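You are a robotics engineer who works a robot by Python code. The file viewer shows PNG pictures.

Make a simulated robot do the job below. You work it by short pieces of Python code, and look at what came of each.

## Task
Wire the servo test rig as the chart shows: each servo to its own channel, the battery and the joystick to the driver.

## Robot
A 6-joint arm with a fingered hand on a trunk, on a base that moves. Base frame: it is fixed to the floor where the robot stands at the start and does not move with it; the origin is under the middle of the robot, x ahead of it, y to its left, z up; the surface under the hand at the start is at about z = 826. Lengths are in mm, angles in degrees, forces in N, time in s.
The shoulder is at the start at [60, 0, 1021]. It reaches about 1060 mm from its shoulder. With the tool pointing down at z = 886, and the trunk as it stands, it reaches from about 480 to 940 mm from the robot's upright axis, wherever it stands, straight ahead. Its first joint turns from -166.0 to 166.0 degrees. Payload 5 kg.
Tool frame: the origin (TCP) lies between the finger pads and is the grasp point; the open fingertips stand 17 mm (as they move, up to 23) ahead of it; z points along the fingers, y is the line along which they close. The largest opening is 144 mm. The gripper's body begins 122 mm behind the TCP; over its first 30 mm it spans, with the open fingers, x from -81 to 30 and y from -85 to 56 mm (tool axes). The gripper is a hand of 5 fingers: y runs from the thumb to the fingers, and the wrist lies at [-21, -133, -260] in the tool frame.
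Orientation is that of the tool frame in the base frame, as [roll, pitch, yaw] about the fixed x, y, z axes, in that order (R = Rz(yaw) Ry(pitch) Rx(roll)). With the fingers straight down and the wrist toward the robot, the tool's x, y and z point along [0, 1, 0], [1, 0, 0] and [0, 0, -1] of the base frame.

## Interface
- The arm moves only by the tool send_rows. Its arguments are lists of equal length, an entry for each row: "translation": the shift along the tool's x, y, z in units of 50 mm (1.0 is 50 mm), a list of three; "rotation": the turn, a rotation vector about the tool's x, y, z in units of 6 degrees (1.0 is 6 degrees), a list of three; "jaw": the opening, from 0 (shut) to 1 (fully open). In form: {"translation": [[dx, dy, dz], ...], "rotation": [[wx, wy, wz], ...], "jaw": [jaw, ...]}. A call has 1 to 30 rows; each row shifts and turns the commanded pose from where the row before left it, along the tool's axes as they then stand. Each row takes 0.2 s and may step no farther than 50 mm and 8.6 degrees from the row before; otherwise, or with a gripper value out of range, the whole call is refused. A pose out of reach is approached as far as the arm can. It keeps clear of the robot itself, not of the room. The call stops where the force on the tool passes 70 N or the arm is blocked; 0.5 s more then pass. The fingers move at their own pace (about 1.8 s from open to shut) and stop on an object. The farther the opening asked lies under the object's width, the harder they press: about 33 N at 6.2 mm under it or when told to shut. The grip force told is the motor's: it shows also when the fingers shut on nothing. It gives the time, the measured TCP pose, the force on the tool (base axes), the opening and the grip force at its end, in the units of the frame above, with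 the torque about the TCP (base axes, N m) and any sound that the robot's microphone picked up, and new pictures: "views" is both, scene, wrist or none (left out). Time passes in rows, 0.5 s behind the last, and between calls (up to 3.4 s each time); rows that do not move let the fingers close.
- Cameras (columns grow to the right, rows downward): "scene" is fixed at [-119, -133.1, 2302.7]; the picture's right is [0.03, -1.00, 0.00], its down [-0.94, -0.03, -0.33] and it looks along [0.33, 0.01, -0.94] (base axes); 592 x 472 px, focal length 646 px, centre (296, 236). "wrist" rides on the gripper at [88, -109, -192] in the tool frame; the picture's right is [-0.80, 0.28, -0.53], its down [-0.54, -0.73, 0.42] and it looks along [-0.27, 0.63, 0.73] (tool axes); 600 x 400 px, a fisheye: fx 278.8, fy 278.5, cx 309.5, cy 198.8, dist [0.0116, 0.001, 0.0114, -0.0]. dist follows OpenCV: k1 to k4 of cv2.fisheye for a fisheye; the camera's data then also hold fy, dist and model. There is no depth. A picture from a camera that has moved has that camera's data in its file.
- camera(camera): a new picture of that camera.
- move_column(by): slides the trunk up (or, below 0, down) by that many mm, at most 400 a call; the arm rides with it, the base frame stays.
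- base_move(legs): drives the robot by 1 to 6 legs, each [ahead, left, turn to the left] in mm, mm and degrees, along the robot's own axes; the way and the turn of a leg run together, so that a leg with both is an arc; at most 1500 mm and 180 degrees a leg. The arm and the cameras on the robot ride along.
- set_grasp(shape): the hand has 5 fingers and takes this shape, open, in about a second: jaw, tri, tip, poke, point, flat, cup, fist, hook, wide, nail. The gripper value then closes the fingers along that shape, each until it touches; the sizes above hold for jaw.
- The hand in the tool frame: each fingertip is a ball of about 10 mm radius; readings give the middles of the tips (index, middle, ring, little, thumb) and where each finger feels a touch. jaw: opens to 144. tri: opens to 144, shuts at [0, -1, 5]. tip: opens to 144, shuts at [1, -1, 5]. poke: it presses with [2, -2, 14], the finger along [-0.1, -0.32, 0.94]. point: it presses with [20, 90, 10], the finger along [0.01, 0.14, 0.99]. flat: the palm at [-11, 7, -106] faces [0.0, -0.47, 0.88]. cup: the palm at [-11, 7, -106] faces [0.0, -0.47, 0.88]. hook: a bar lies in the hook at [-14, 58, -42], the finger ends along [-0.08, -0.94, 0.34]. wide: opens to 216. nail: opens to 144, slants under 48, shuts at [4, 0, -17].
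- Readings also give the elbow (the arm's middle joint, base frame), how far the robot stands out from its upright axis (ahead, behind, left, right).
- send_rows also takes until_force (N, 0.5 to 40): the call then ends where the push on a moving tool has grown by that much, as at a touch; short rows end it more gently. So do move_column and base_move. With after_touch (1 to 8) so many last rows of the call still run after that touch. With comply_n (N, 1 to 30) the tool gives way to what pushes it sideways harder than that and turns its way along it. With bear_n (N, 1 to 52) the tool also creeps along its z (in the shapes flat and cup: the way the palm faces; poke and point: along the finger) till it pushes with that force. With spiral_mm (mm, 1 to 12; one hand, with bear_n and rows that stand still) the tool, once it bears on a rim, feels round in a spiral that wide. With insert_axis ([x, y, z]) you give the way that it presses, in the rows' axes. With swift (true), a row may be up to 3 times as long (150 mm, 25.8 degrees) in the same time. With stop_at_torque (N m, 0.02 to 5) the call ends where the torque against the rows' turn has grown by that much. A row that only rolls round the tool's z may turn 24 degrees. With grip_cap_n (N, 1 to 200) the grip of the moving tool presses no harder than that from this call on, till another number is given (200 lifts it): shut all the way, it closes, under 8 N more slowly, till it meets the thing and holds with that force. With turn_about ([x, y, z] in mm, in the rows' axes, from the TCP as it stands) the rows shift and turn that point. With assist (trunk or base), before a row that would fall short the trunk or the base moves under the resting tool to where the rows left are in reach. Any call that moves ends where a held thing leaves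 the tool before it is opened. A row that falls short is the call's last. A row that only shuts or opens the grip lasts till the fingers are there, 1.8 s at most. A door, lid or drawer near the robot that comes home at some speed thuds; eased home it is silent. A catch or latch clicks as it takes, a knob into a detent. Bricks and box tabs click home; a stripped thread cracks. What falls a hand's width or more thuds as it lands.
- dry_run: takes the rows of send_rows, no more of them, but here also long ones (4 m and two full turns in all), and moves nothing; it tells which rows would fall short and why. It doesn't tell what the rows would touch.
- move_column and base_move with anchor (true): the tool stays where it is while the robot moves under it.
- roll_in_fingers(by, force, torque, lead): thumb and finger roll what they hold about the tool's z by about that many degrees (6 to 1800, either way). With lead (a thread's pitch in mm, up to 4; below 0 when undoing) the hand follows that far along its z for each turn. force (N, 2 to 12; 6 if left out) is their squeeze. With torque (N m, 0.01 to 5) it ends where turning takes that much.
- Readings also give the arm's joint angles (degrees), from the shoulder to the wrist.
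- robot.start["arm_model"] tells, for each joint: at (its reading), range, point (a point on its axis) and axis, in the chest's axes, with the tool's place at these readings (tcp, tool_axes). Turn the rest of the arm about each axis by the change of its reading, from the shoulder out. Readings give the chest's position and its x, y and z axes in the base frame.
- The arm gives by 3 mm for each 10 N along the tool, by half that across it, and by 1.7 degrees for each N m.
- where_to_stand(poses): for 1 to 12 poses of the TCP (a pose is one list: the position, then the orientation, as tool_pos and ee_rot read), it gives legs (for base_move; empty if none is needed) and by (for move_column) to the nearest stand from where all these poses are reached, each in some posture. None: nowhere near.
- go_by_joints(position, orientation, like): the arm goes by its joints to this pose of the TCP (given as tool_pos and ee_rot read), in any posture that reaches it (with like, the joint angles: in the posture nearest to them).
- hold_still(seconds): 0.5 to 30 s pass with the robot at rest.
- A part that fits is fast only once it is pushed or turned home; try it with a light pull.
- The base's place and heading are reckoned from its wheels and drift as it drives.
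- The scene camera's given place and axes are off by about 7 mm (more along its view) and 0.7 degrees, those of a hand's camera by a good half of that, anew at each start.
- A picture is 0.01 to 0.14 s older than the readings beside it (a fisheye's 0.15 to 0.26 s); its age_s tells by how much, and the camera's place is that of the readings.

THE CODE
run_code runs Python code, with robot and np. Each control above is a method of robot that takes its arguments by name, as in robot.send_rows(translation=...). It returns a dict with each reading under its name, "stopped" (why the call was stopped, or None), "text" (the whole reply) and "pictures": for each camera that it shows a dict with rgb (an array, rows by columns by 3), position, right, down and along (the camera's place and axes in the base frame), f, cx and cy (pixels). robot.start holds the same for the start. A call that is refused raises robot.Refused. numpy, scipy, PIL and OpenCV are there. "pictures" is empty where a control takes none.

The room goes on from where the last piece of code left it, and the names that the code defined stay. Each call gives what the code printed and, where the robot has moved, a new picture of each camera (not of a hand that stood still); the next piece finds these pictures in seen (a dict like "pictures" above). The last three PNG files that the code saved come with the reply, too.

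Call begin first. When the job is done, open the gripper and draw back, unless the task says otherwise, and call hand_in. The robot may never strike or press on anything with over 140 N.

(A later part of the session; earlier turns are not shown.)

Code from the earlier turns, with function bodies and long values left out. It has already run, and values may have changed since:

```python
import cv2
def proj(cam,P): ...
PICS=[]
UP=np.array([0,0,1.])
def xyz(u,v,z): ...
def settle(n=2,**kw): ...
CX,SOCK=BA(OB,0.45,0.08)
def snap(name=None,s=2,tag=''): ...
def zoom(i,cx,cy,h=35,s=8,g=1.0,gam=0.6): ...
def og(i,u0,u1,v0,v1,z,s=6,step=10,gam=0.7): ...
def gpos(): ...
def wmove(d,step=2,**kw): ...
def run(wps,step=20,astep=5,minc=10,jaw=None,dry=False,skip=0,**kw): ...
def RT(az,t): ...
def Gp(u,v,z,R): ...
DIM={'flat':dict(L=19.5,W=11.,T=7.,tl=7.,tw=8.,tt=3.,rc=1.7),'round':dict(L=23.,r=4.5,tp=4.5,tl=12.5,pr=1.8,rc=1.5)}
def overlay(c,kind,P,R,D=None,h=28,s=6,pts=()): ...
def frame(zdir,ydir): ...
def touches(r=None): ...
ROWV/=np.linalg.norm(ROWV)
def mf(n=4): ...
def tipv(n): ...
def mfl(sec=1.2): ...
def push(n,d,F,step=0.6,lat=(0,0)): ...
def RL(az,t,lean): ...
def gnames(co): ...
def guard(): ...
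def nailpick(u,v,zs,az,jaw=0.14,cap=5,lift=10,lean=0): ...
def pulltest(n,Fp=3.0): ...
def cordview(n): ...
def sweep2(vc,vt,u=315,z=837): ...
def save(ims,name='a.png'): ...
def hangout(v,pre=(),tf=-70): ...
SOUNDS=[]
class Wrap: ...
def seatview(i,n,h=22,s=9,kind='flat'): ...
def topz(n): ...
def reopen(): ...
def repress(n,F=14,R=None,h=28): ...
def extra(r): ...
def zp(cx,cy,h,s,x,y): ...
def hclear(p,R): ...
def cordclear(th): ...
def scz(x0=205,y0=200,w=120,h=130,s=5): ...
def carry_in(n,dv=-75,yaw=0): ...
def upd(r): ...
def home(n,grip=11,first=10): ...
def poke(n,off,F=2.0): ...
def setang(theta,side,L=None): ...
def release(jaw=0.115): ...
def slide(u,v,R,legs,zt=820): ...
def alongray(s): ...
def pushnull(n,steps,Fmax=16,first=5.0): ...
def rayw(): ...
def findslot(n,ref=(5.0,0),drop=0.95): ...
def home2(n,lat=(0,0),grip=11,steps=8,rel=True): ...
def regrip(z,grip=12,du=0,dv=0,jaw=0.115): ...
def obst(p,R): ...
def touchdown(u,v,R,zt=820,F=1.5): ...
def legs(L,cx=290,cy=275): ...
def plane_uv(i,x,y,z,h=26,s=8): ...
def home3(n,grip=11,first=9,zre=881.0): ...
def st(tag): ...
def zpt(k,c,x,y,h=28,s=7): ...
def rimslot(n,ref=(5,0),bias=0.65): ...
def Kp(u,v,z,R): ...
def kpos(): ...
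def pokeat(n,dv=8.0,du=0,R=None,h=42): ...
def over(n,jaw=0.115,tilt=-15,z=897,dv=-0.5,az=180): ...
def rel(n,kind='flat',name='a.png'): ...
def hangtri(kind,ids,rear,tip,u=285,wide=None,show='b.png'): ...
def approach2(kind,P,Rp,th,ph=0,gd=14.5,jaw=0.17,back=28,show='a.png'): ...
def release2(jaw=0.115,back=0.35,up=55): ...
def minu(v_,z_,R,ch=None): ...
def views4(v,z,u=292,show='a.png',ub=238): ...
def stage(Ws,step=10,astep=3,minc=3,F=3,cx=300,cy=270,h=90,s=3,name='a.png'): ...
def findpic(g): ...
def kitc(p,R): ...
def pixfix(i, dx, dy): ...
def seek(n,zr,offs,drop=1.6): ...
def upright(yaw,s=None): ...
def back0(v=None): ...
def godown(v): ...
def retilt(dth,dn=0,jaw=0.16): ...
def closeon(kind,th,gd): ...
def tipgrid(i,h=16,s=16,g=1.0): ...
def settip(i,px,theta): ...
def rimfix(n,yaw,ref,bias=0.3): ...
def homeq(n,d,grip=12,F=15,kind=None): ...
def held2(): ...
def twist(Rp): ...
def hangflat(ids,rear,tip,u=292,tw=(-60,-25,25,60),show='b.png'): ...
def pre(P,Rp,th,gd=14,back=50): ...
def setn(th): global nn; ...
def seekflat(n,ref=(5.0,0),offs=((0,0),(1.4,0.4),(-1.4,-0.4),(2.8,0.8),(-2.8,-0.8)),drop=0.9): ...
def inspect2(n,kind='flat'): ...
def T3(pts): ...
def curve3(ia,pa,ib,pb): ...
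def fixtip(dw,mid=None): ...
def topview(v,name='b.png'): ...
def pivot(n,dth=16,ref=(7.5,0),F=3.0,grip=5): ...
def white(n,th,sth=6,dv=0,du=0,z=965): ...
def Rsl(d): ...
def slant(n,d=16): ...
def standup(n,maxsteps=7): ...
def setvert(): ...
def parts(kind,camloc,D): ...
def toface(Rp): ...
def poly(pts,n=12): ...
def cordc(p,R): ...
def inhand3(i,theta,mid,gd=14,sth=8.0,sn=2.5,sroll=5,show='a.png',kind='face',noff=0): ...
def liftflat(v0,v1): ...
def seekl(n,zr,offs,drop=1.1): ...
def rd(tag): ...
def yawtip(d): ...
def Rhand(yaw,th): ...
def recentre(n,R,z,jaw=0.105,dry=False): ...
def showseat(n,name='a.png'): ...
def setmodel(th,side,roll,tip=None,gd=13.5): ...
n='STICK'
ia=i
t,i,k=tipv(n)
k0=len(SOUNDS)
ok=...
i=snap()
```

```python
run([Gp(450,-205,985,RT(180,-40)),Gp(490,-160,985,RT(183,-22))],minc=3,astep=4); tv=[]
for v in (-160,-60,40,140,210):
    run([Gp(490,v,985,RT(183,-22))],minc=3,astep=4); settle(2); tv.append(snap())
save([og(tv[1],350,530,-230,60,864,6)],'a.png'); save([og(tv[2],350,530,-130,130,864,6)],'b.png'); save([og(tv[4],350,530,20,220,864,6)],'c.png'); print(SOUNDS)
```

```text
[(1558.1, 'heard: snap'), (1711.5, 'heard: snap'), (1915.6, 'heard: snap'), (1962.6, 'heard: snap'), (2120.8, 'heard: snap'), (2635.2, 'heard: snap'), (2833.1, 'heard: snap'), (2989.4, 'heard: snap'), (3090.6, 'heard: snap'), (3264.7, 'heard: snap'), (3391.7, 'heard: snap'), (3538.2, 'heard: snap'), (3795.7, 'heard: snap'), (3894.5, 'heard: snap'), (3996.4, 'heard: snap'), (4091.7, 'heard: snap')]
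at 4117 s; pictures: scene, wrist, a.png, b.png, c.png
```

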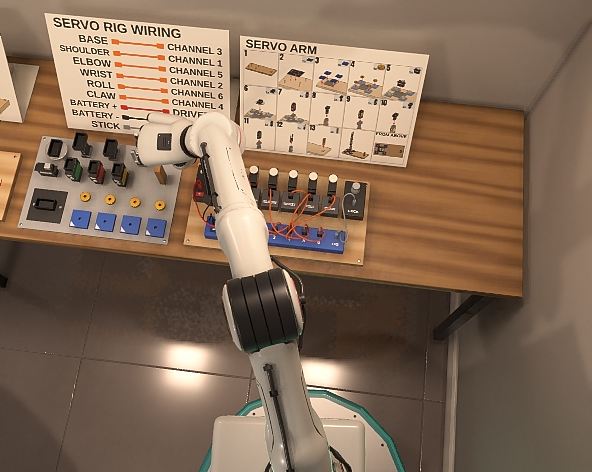

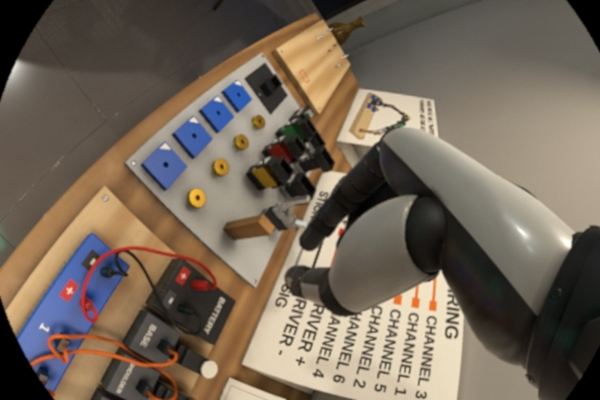

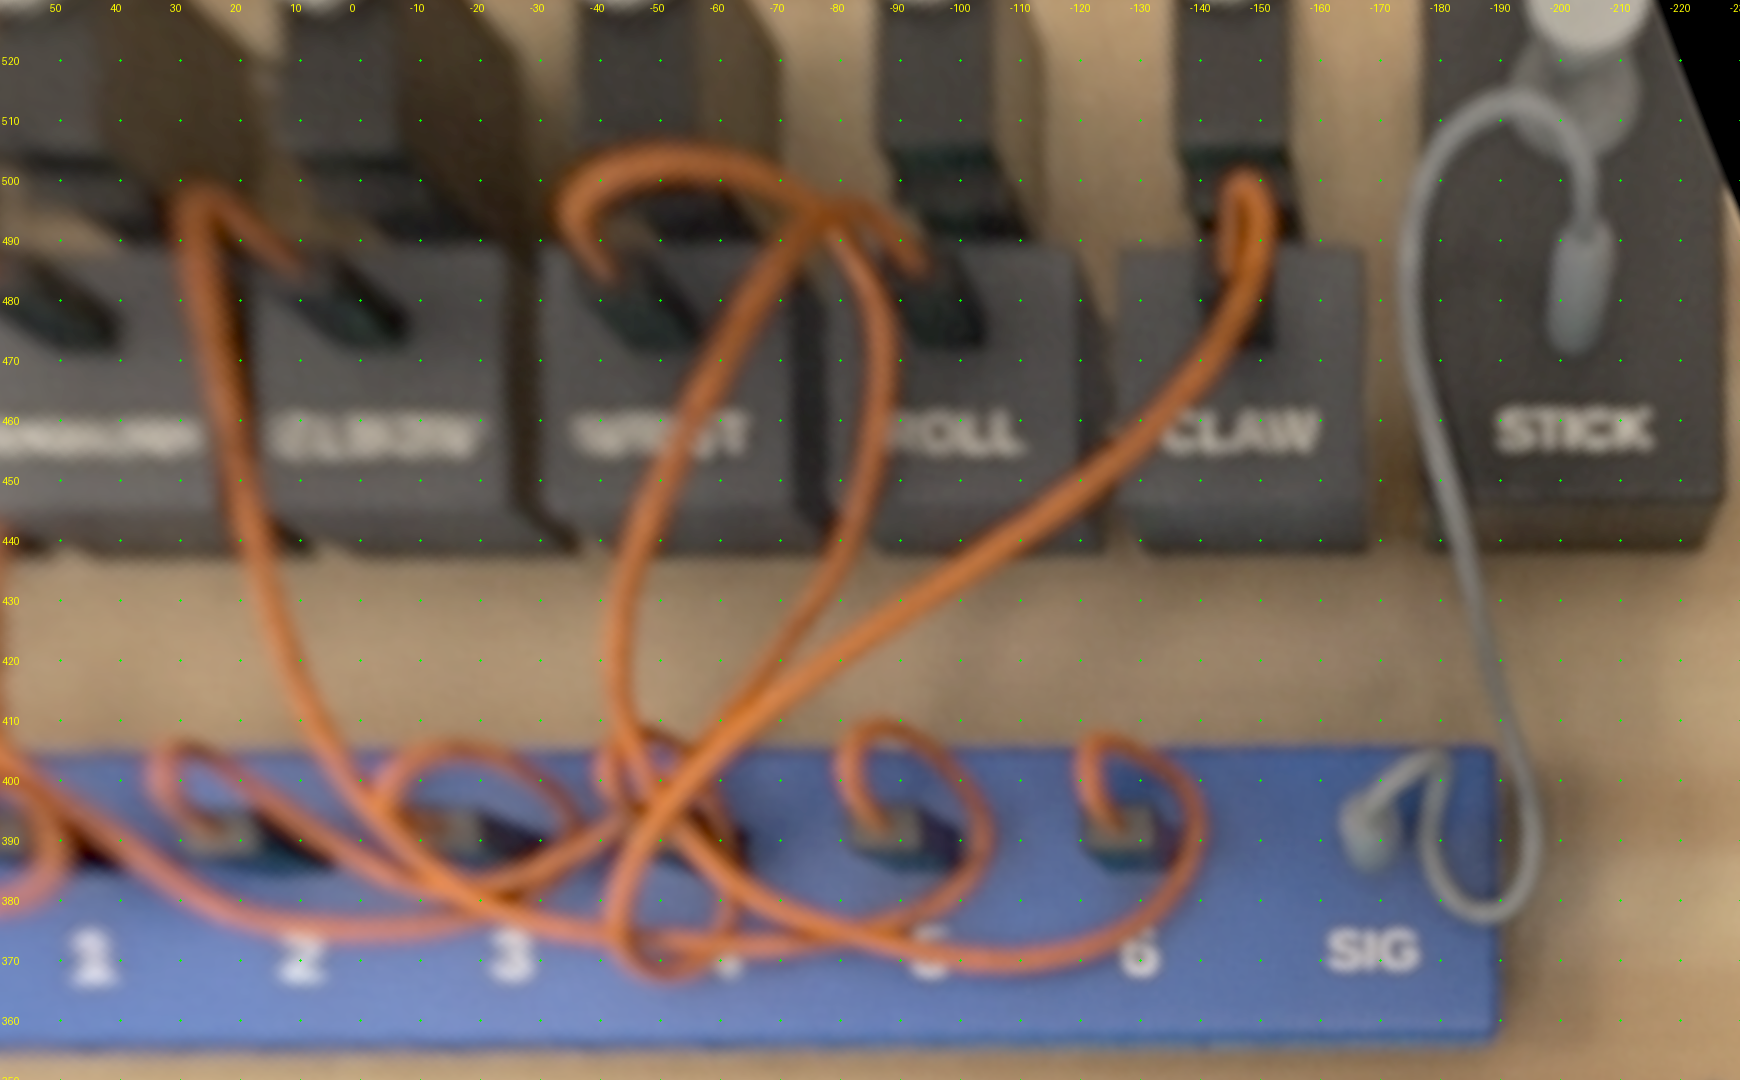

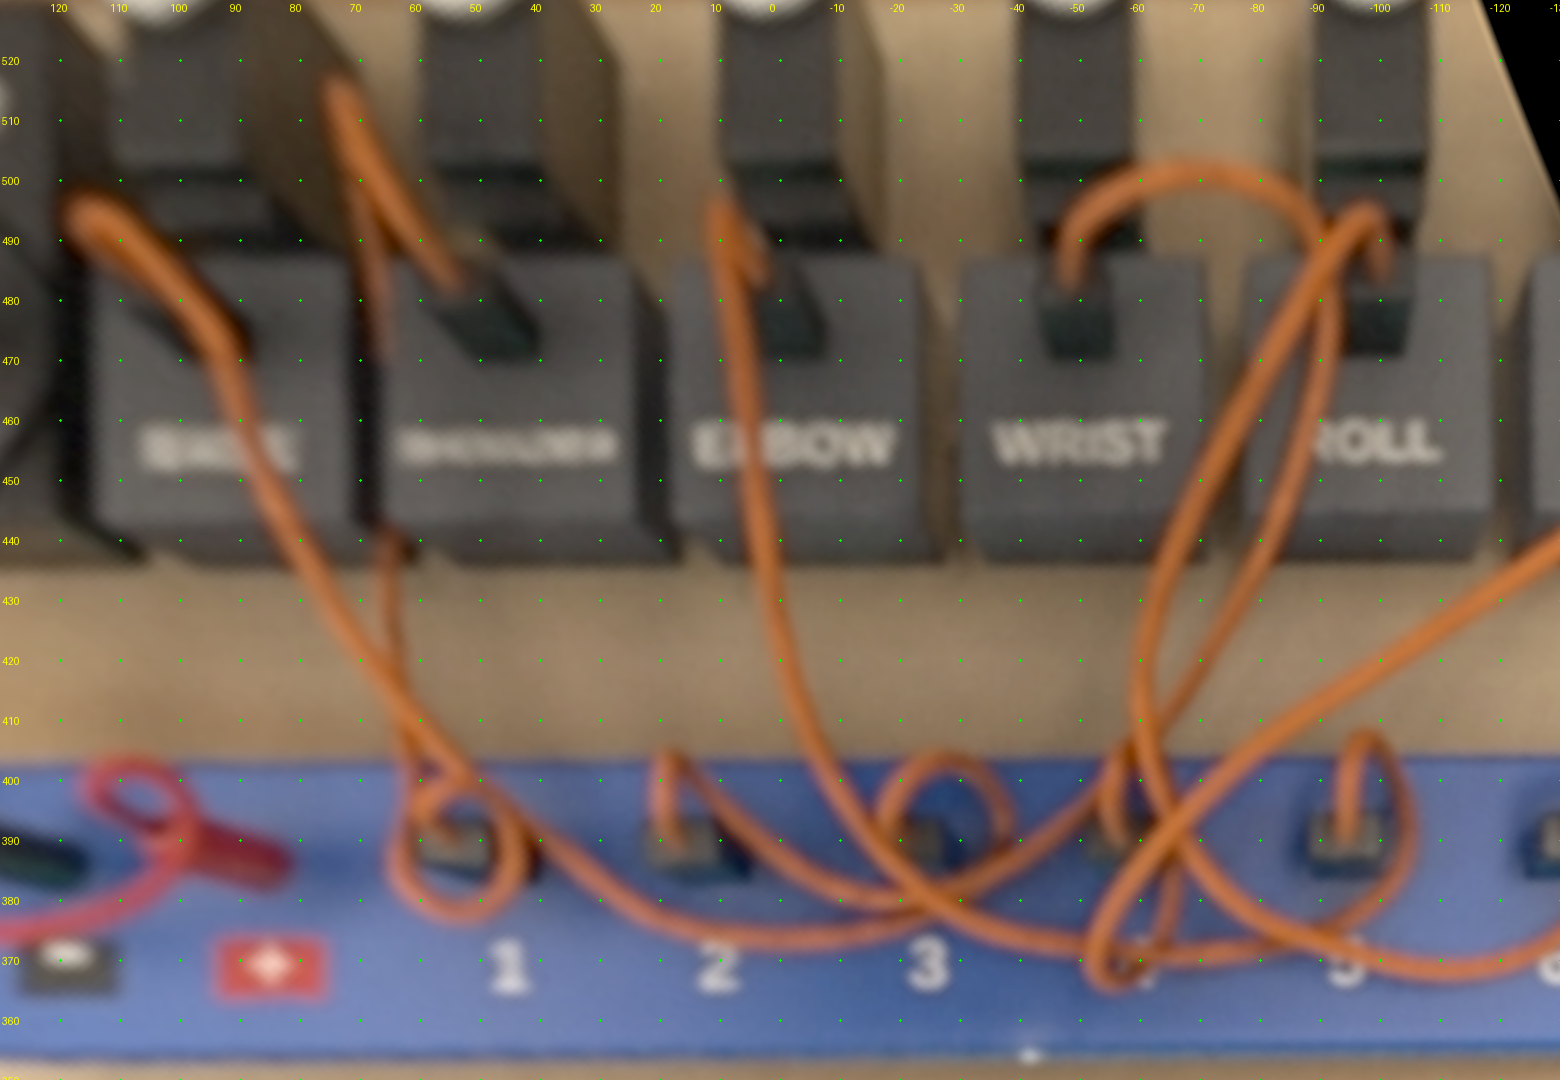

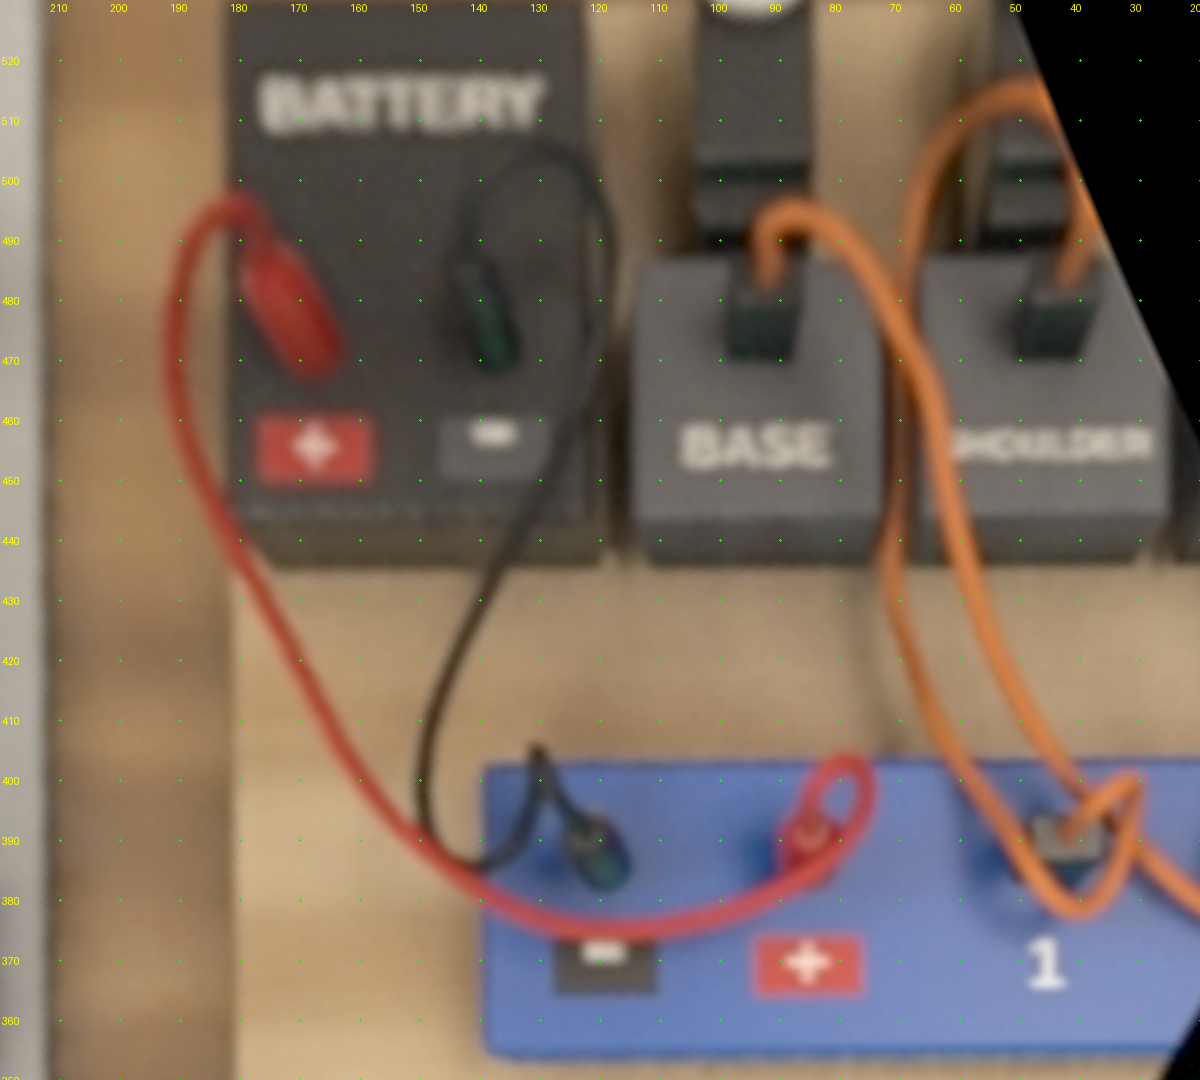

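```python
lv=[]
run([Gp(400,200,990,RT(180,-35))],minc=3,astep=4)
for v in (200,130,60,-10,-80):
    run([Gp(395,v,965,RT(180,-46))],minc=3,astep=4); settle(2); lv.append(snap())
def best(n):
    sc=[]
    for j in lv:
        px=proj(PICS[j],xyz(*SOCK[n])); sc.append(abs(px[1]-290) if 20<px[1]<380 else 1e9)
    return lv[int(np.argmin(sc))]
print(DIM.keys())
rows=[]
for names in (['1','2','3','4','5','6'],['BASE','SHOULDER','ELBOW','WRIST','ROLL','CLAW']):
    row=[]
    for n_ in names:
        j=best(n_); Pn,k=seatview(j,n_); row.append(np.rot90(overlay(PICS[j],'flat',Pn,frame(-UP,ROWV),h=20,s=8)))
    rows.append(np.hstack(row))
save([np.vstack(rows)],'a.png')
save([np.rot90(zoom(lv[1],230,270,125,5)).copy()],'b.png')
```

```text
dict_keys(['flat', 'round', 'jack', 'face'])
at 4127 s; pictures: scene, wrist, a.png, b.png
```

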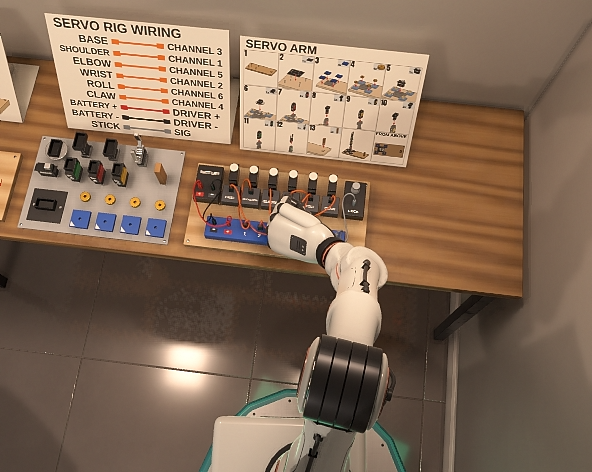

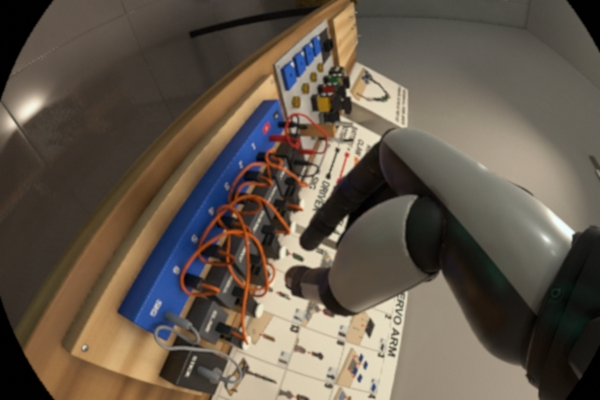

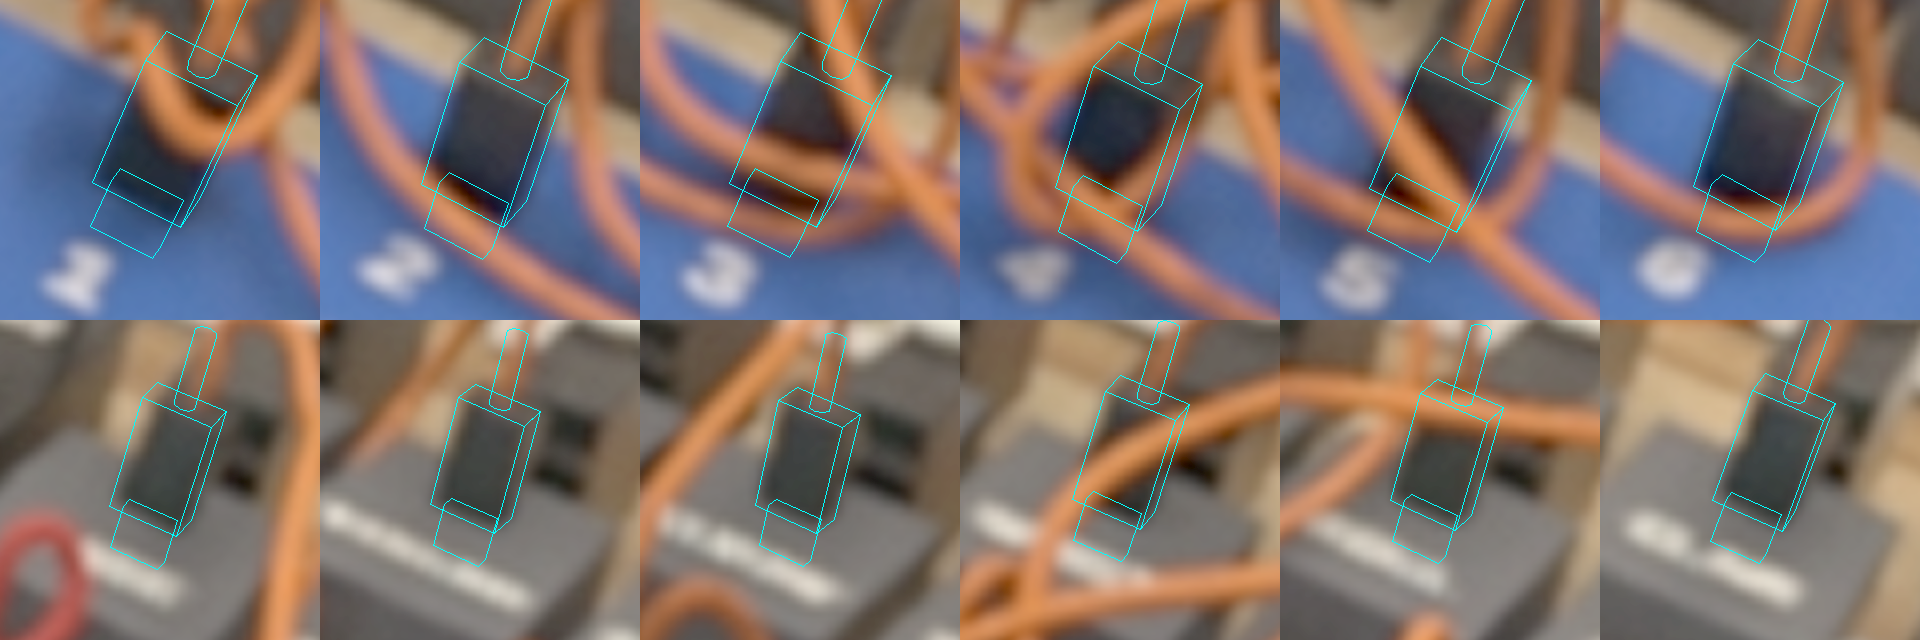

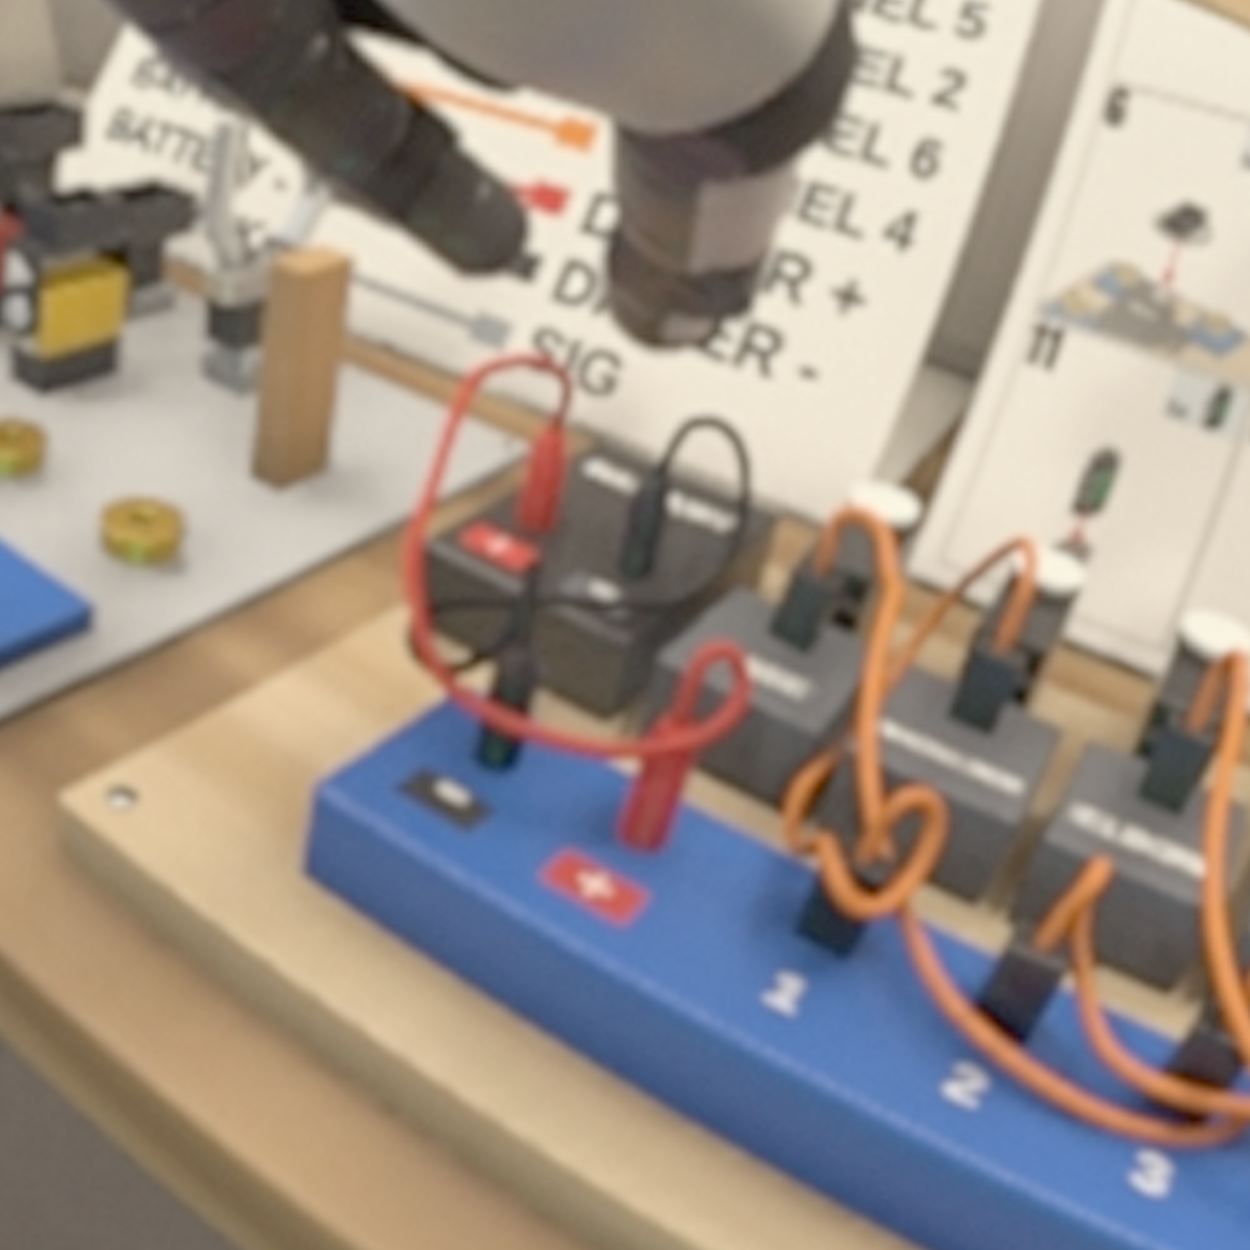

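```python
k0=len(SOUNDS)
W=[Gp(380,-100,1010,RT(180,-38)),Gp(320,-250,1040,RT(180,-28)),Gp(290,-330,1040,RT(180,-25))]
run(W,dry=True); run(W,minc=20); settle(10,jaw=1.0); r=upd(robot.hold_still(seconds=3)); print(gpos(),r['width'],touches(),SOUNDS[k0:])
c=robot.camera(camera='scene')['pictures']['scene']; c0=robot.start['pictures']['scene']
print(c0['position'],c['position'])
save([cv2.resize(c0['rgb'],None,fx=1.6,fy=1.6,interpolation=cv2.INTER_CUBIC),cv2.resize(c['rgb'],None,fx=1.6,fy=1.6,interpolation=cv2.INTER_CUBIC)],'a.png')
save([cv2.resize(c['rgb'][0:280,0:440],None,fx=4,fy=4,interpolation=cv2.INTER_CUBIC)],'b.png')
```

```text
18 E 0.0 dq 10.0 {'table': (135, 1, 0), 'rwall': (112, 18, 17), 'bwall': (420, 1, 0), 'chart': (254, 1, 0), 'rig': (98, 1, 0), 'kit': (248, 10, 0)}
[[  12.   17.  133.  -63.  -50.  -12.]
 [  15.   10.  129.  -87.  -50.   17.]
 [  22.    8.  128.  -95.  -57.   26.]
 [  29.    8.  125. -102.  -65.   33.]
 [  36.    9.  121. -106.  -73.   39.]
 [  42.   11.  118. -109.  -79.   41.]] [  45.   13.  115. -110.  -83.   42.]
[ 291.13 -331.38 1041.85] 132.3 None []
[-119.  -133.1 2302.7] [-119.  -133.1 2302.7]
at 4142 s; pictures: scene, wrist, a.png, b.png
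```

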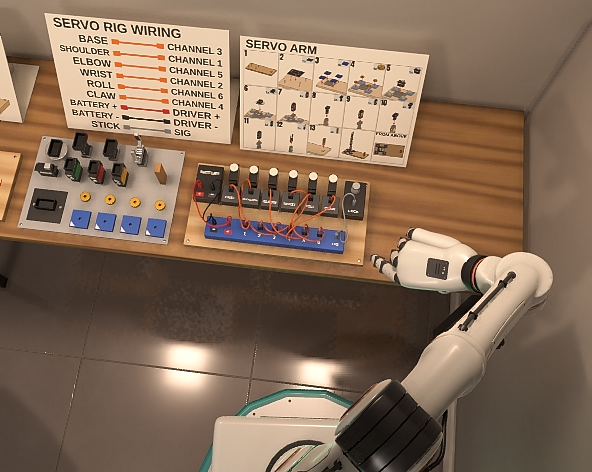

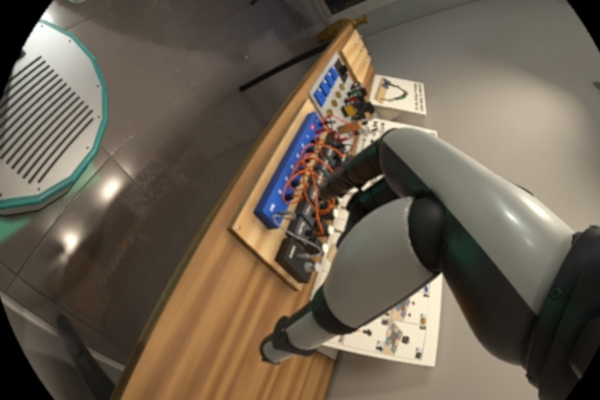

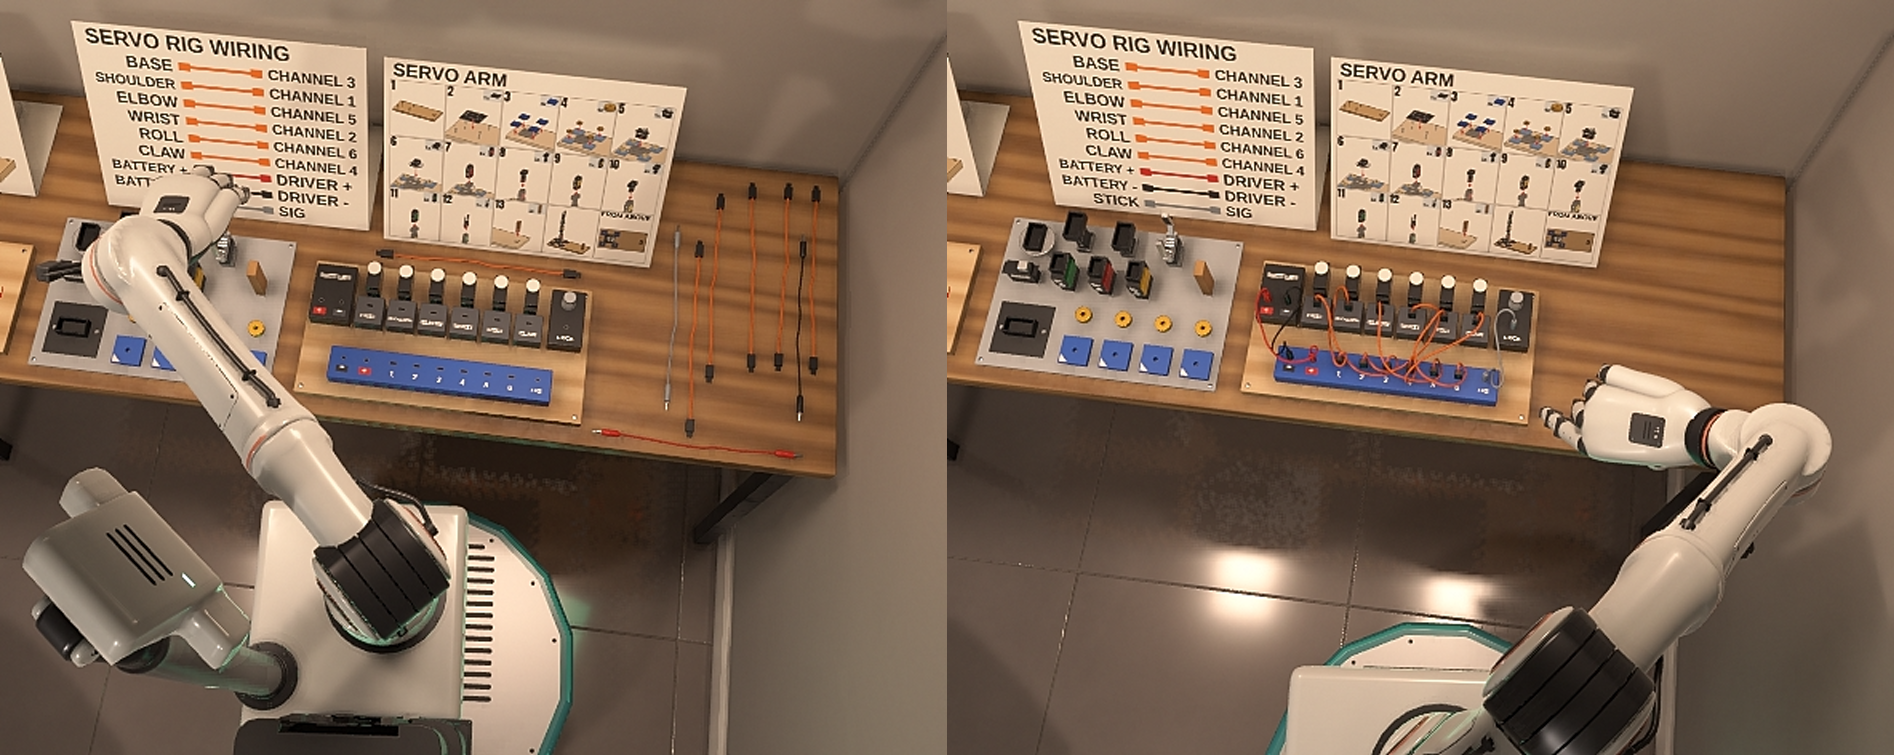

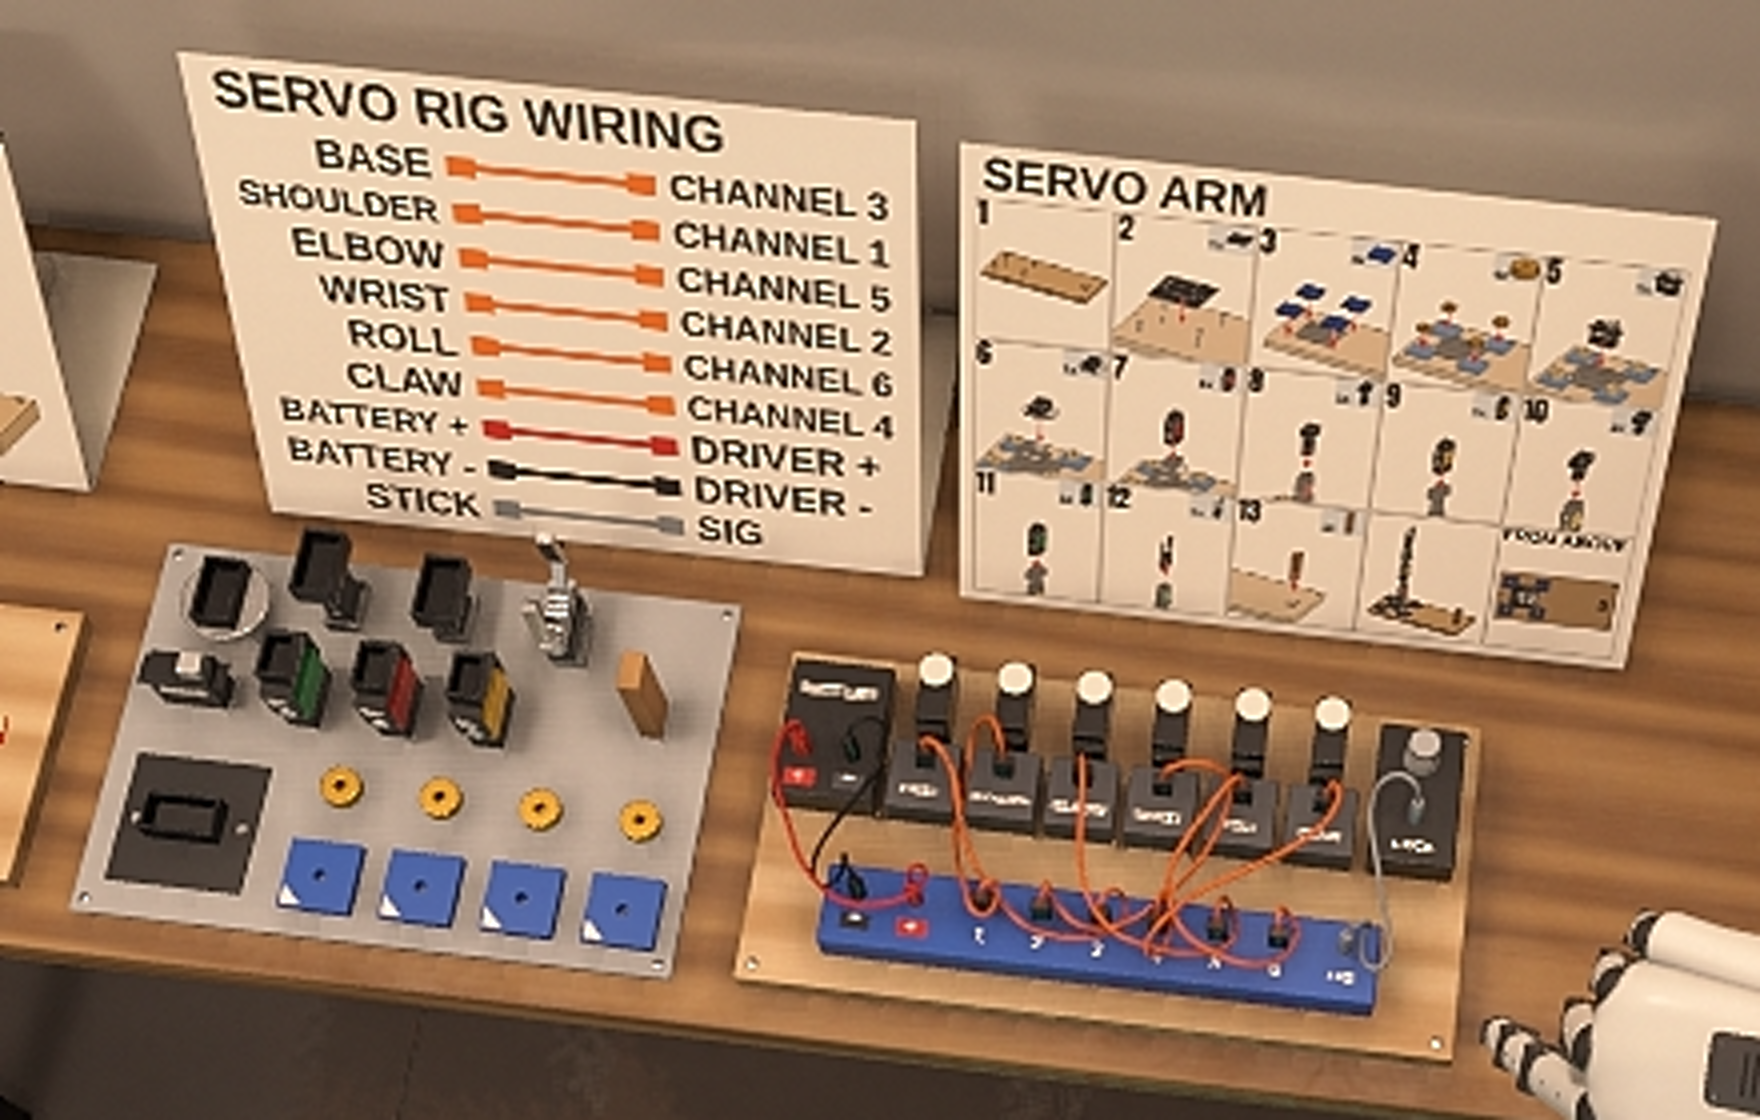

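Request:
hand_in()

```text
Handed in.
```

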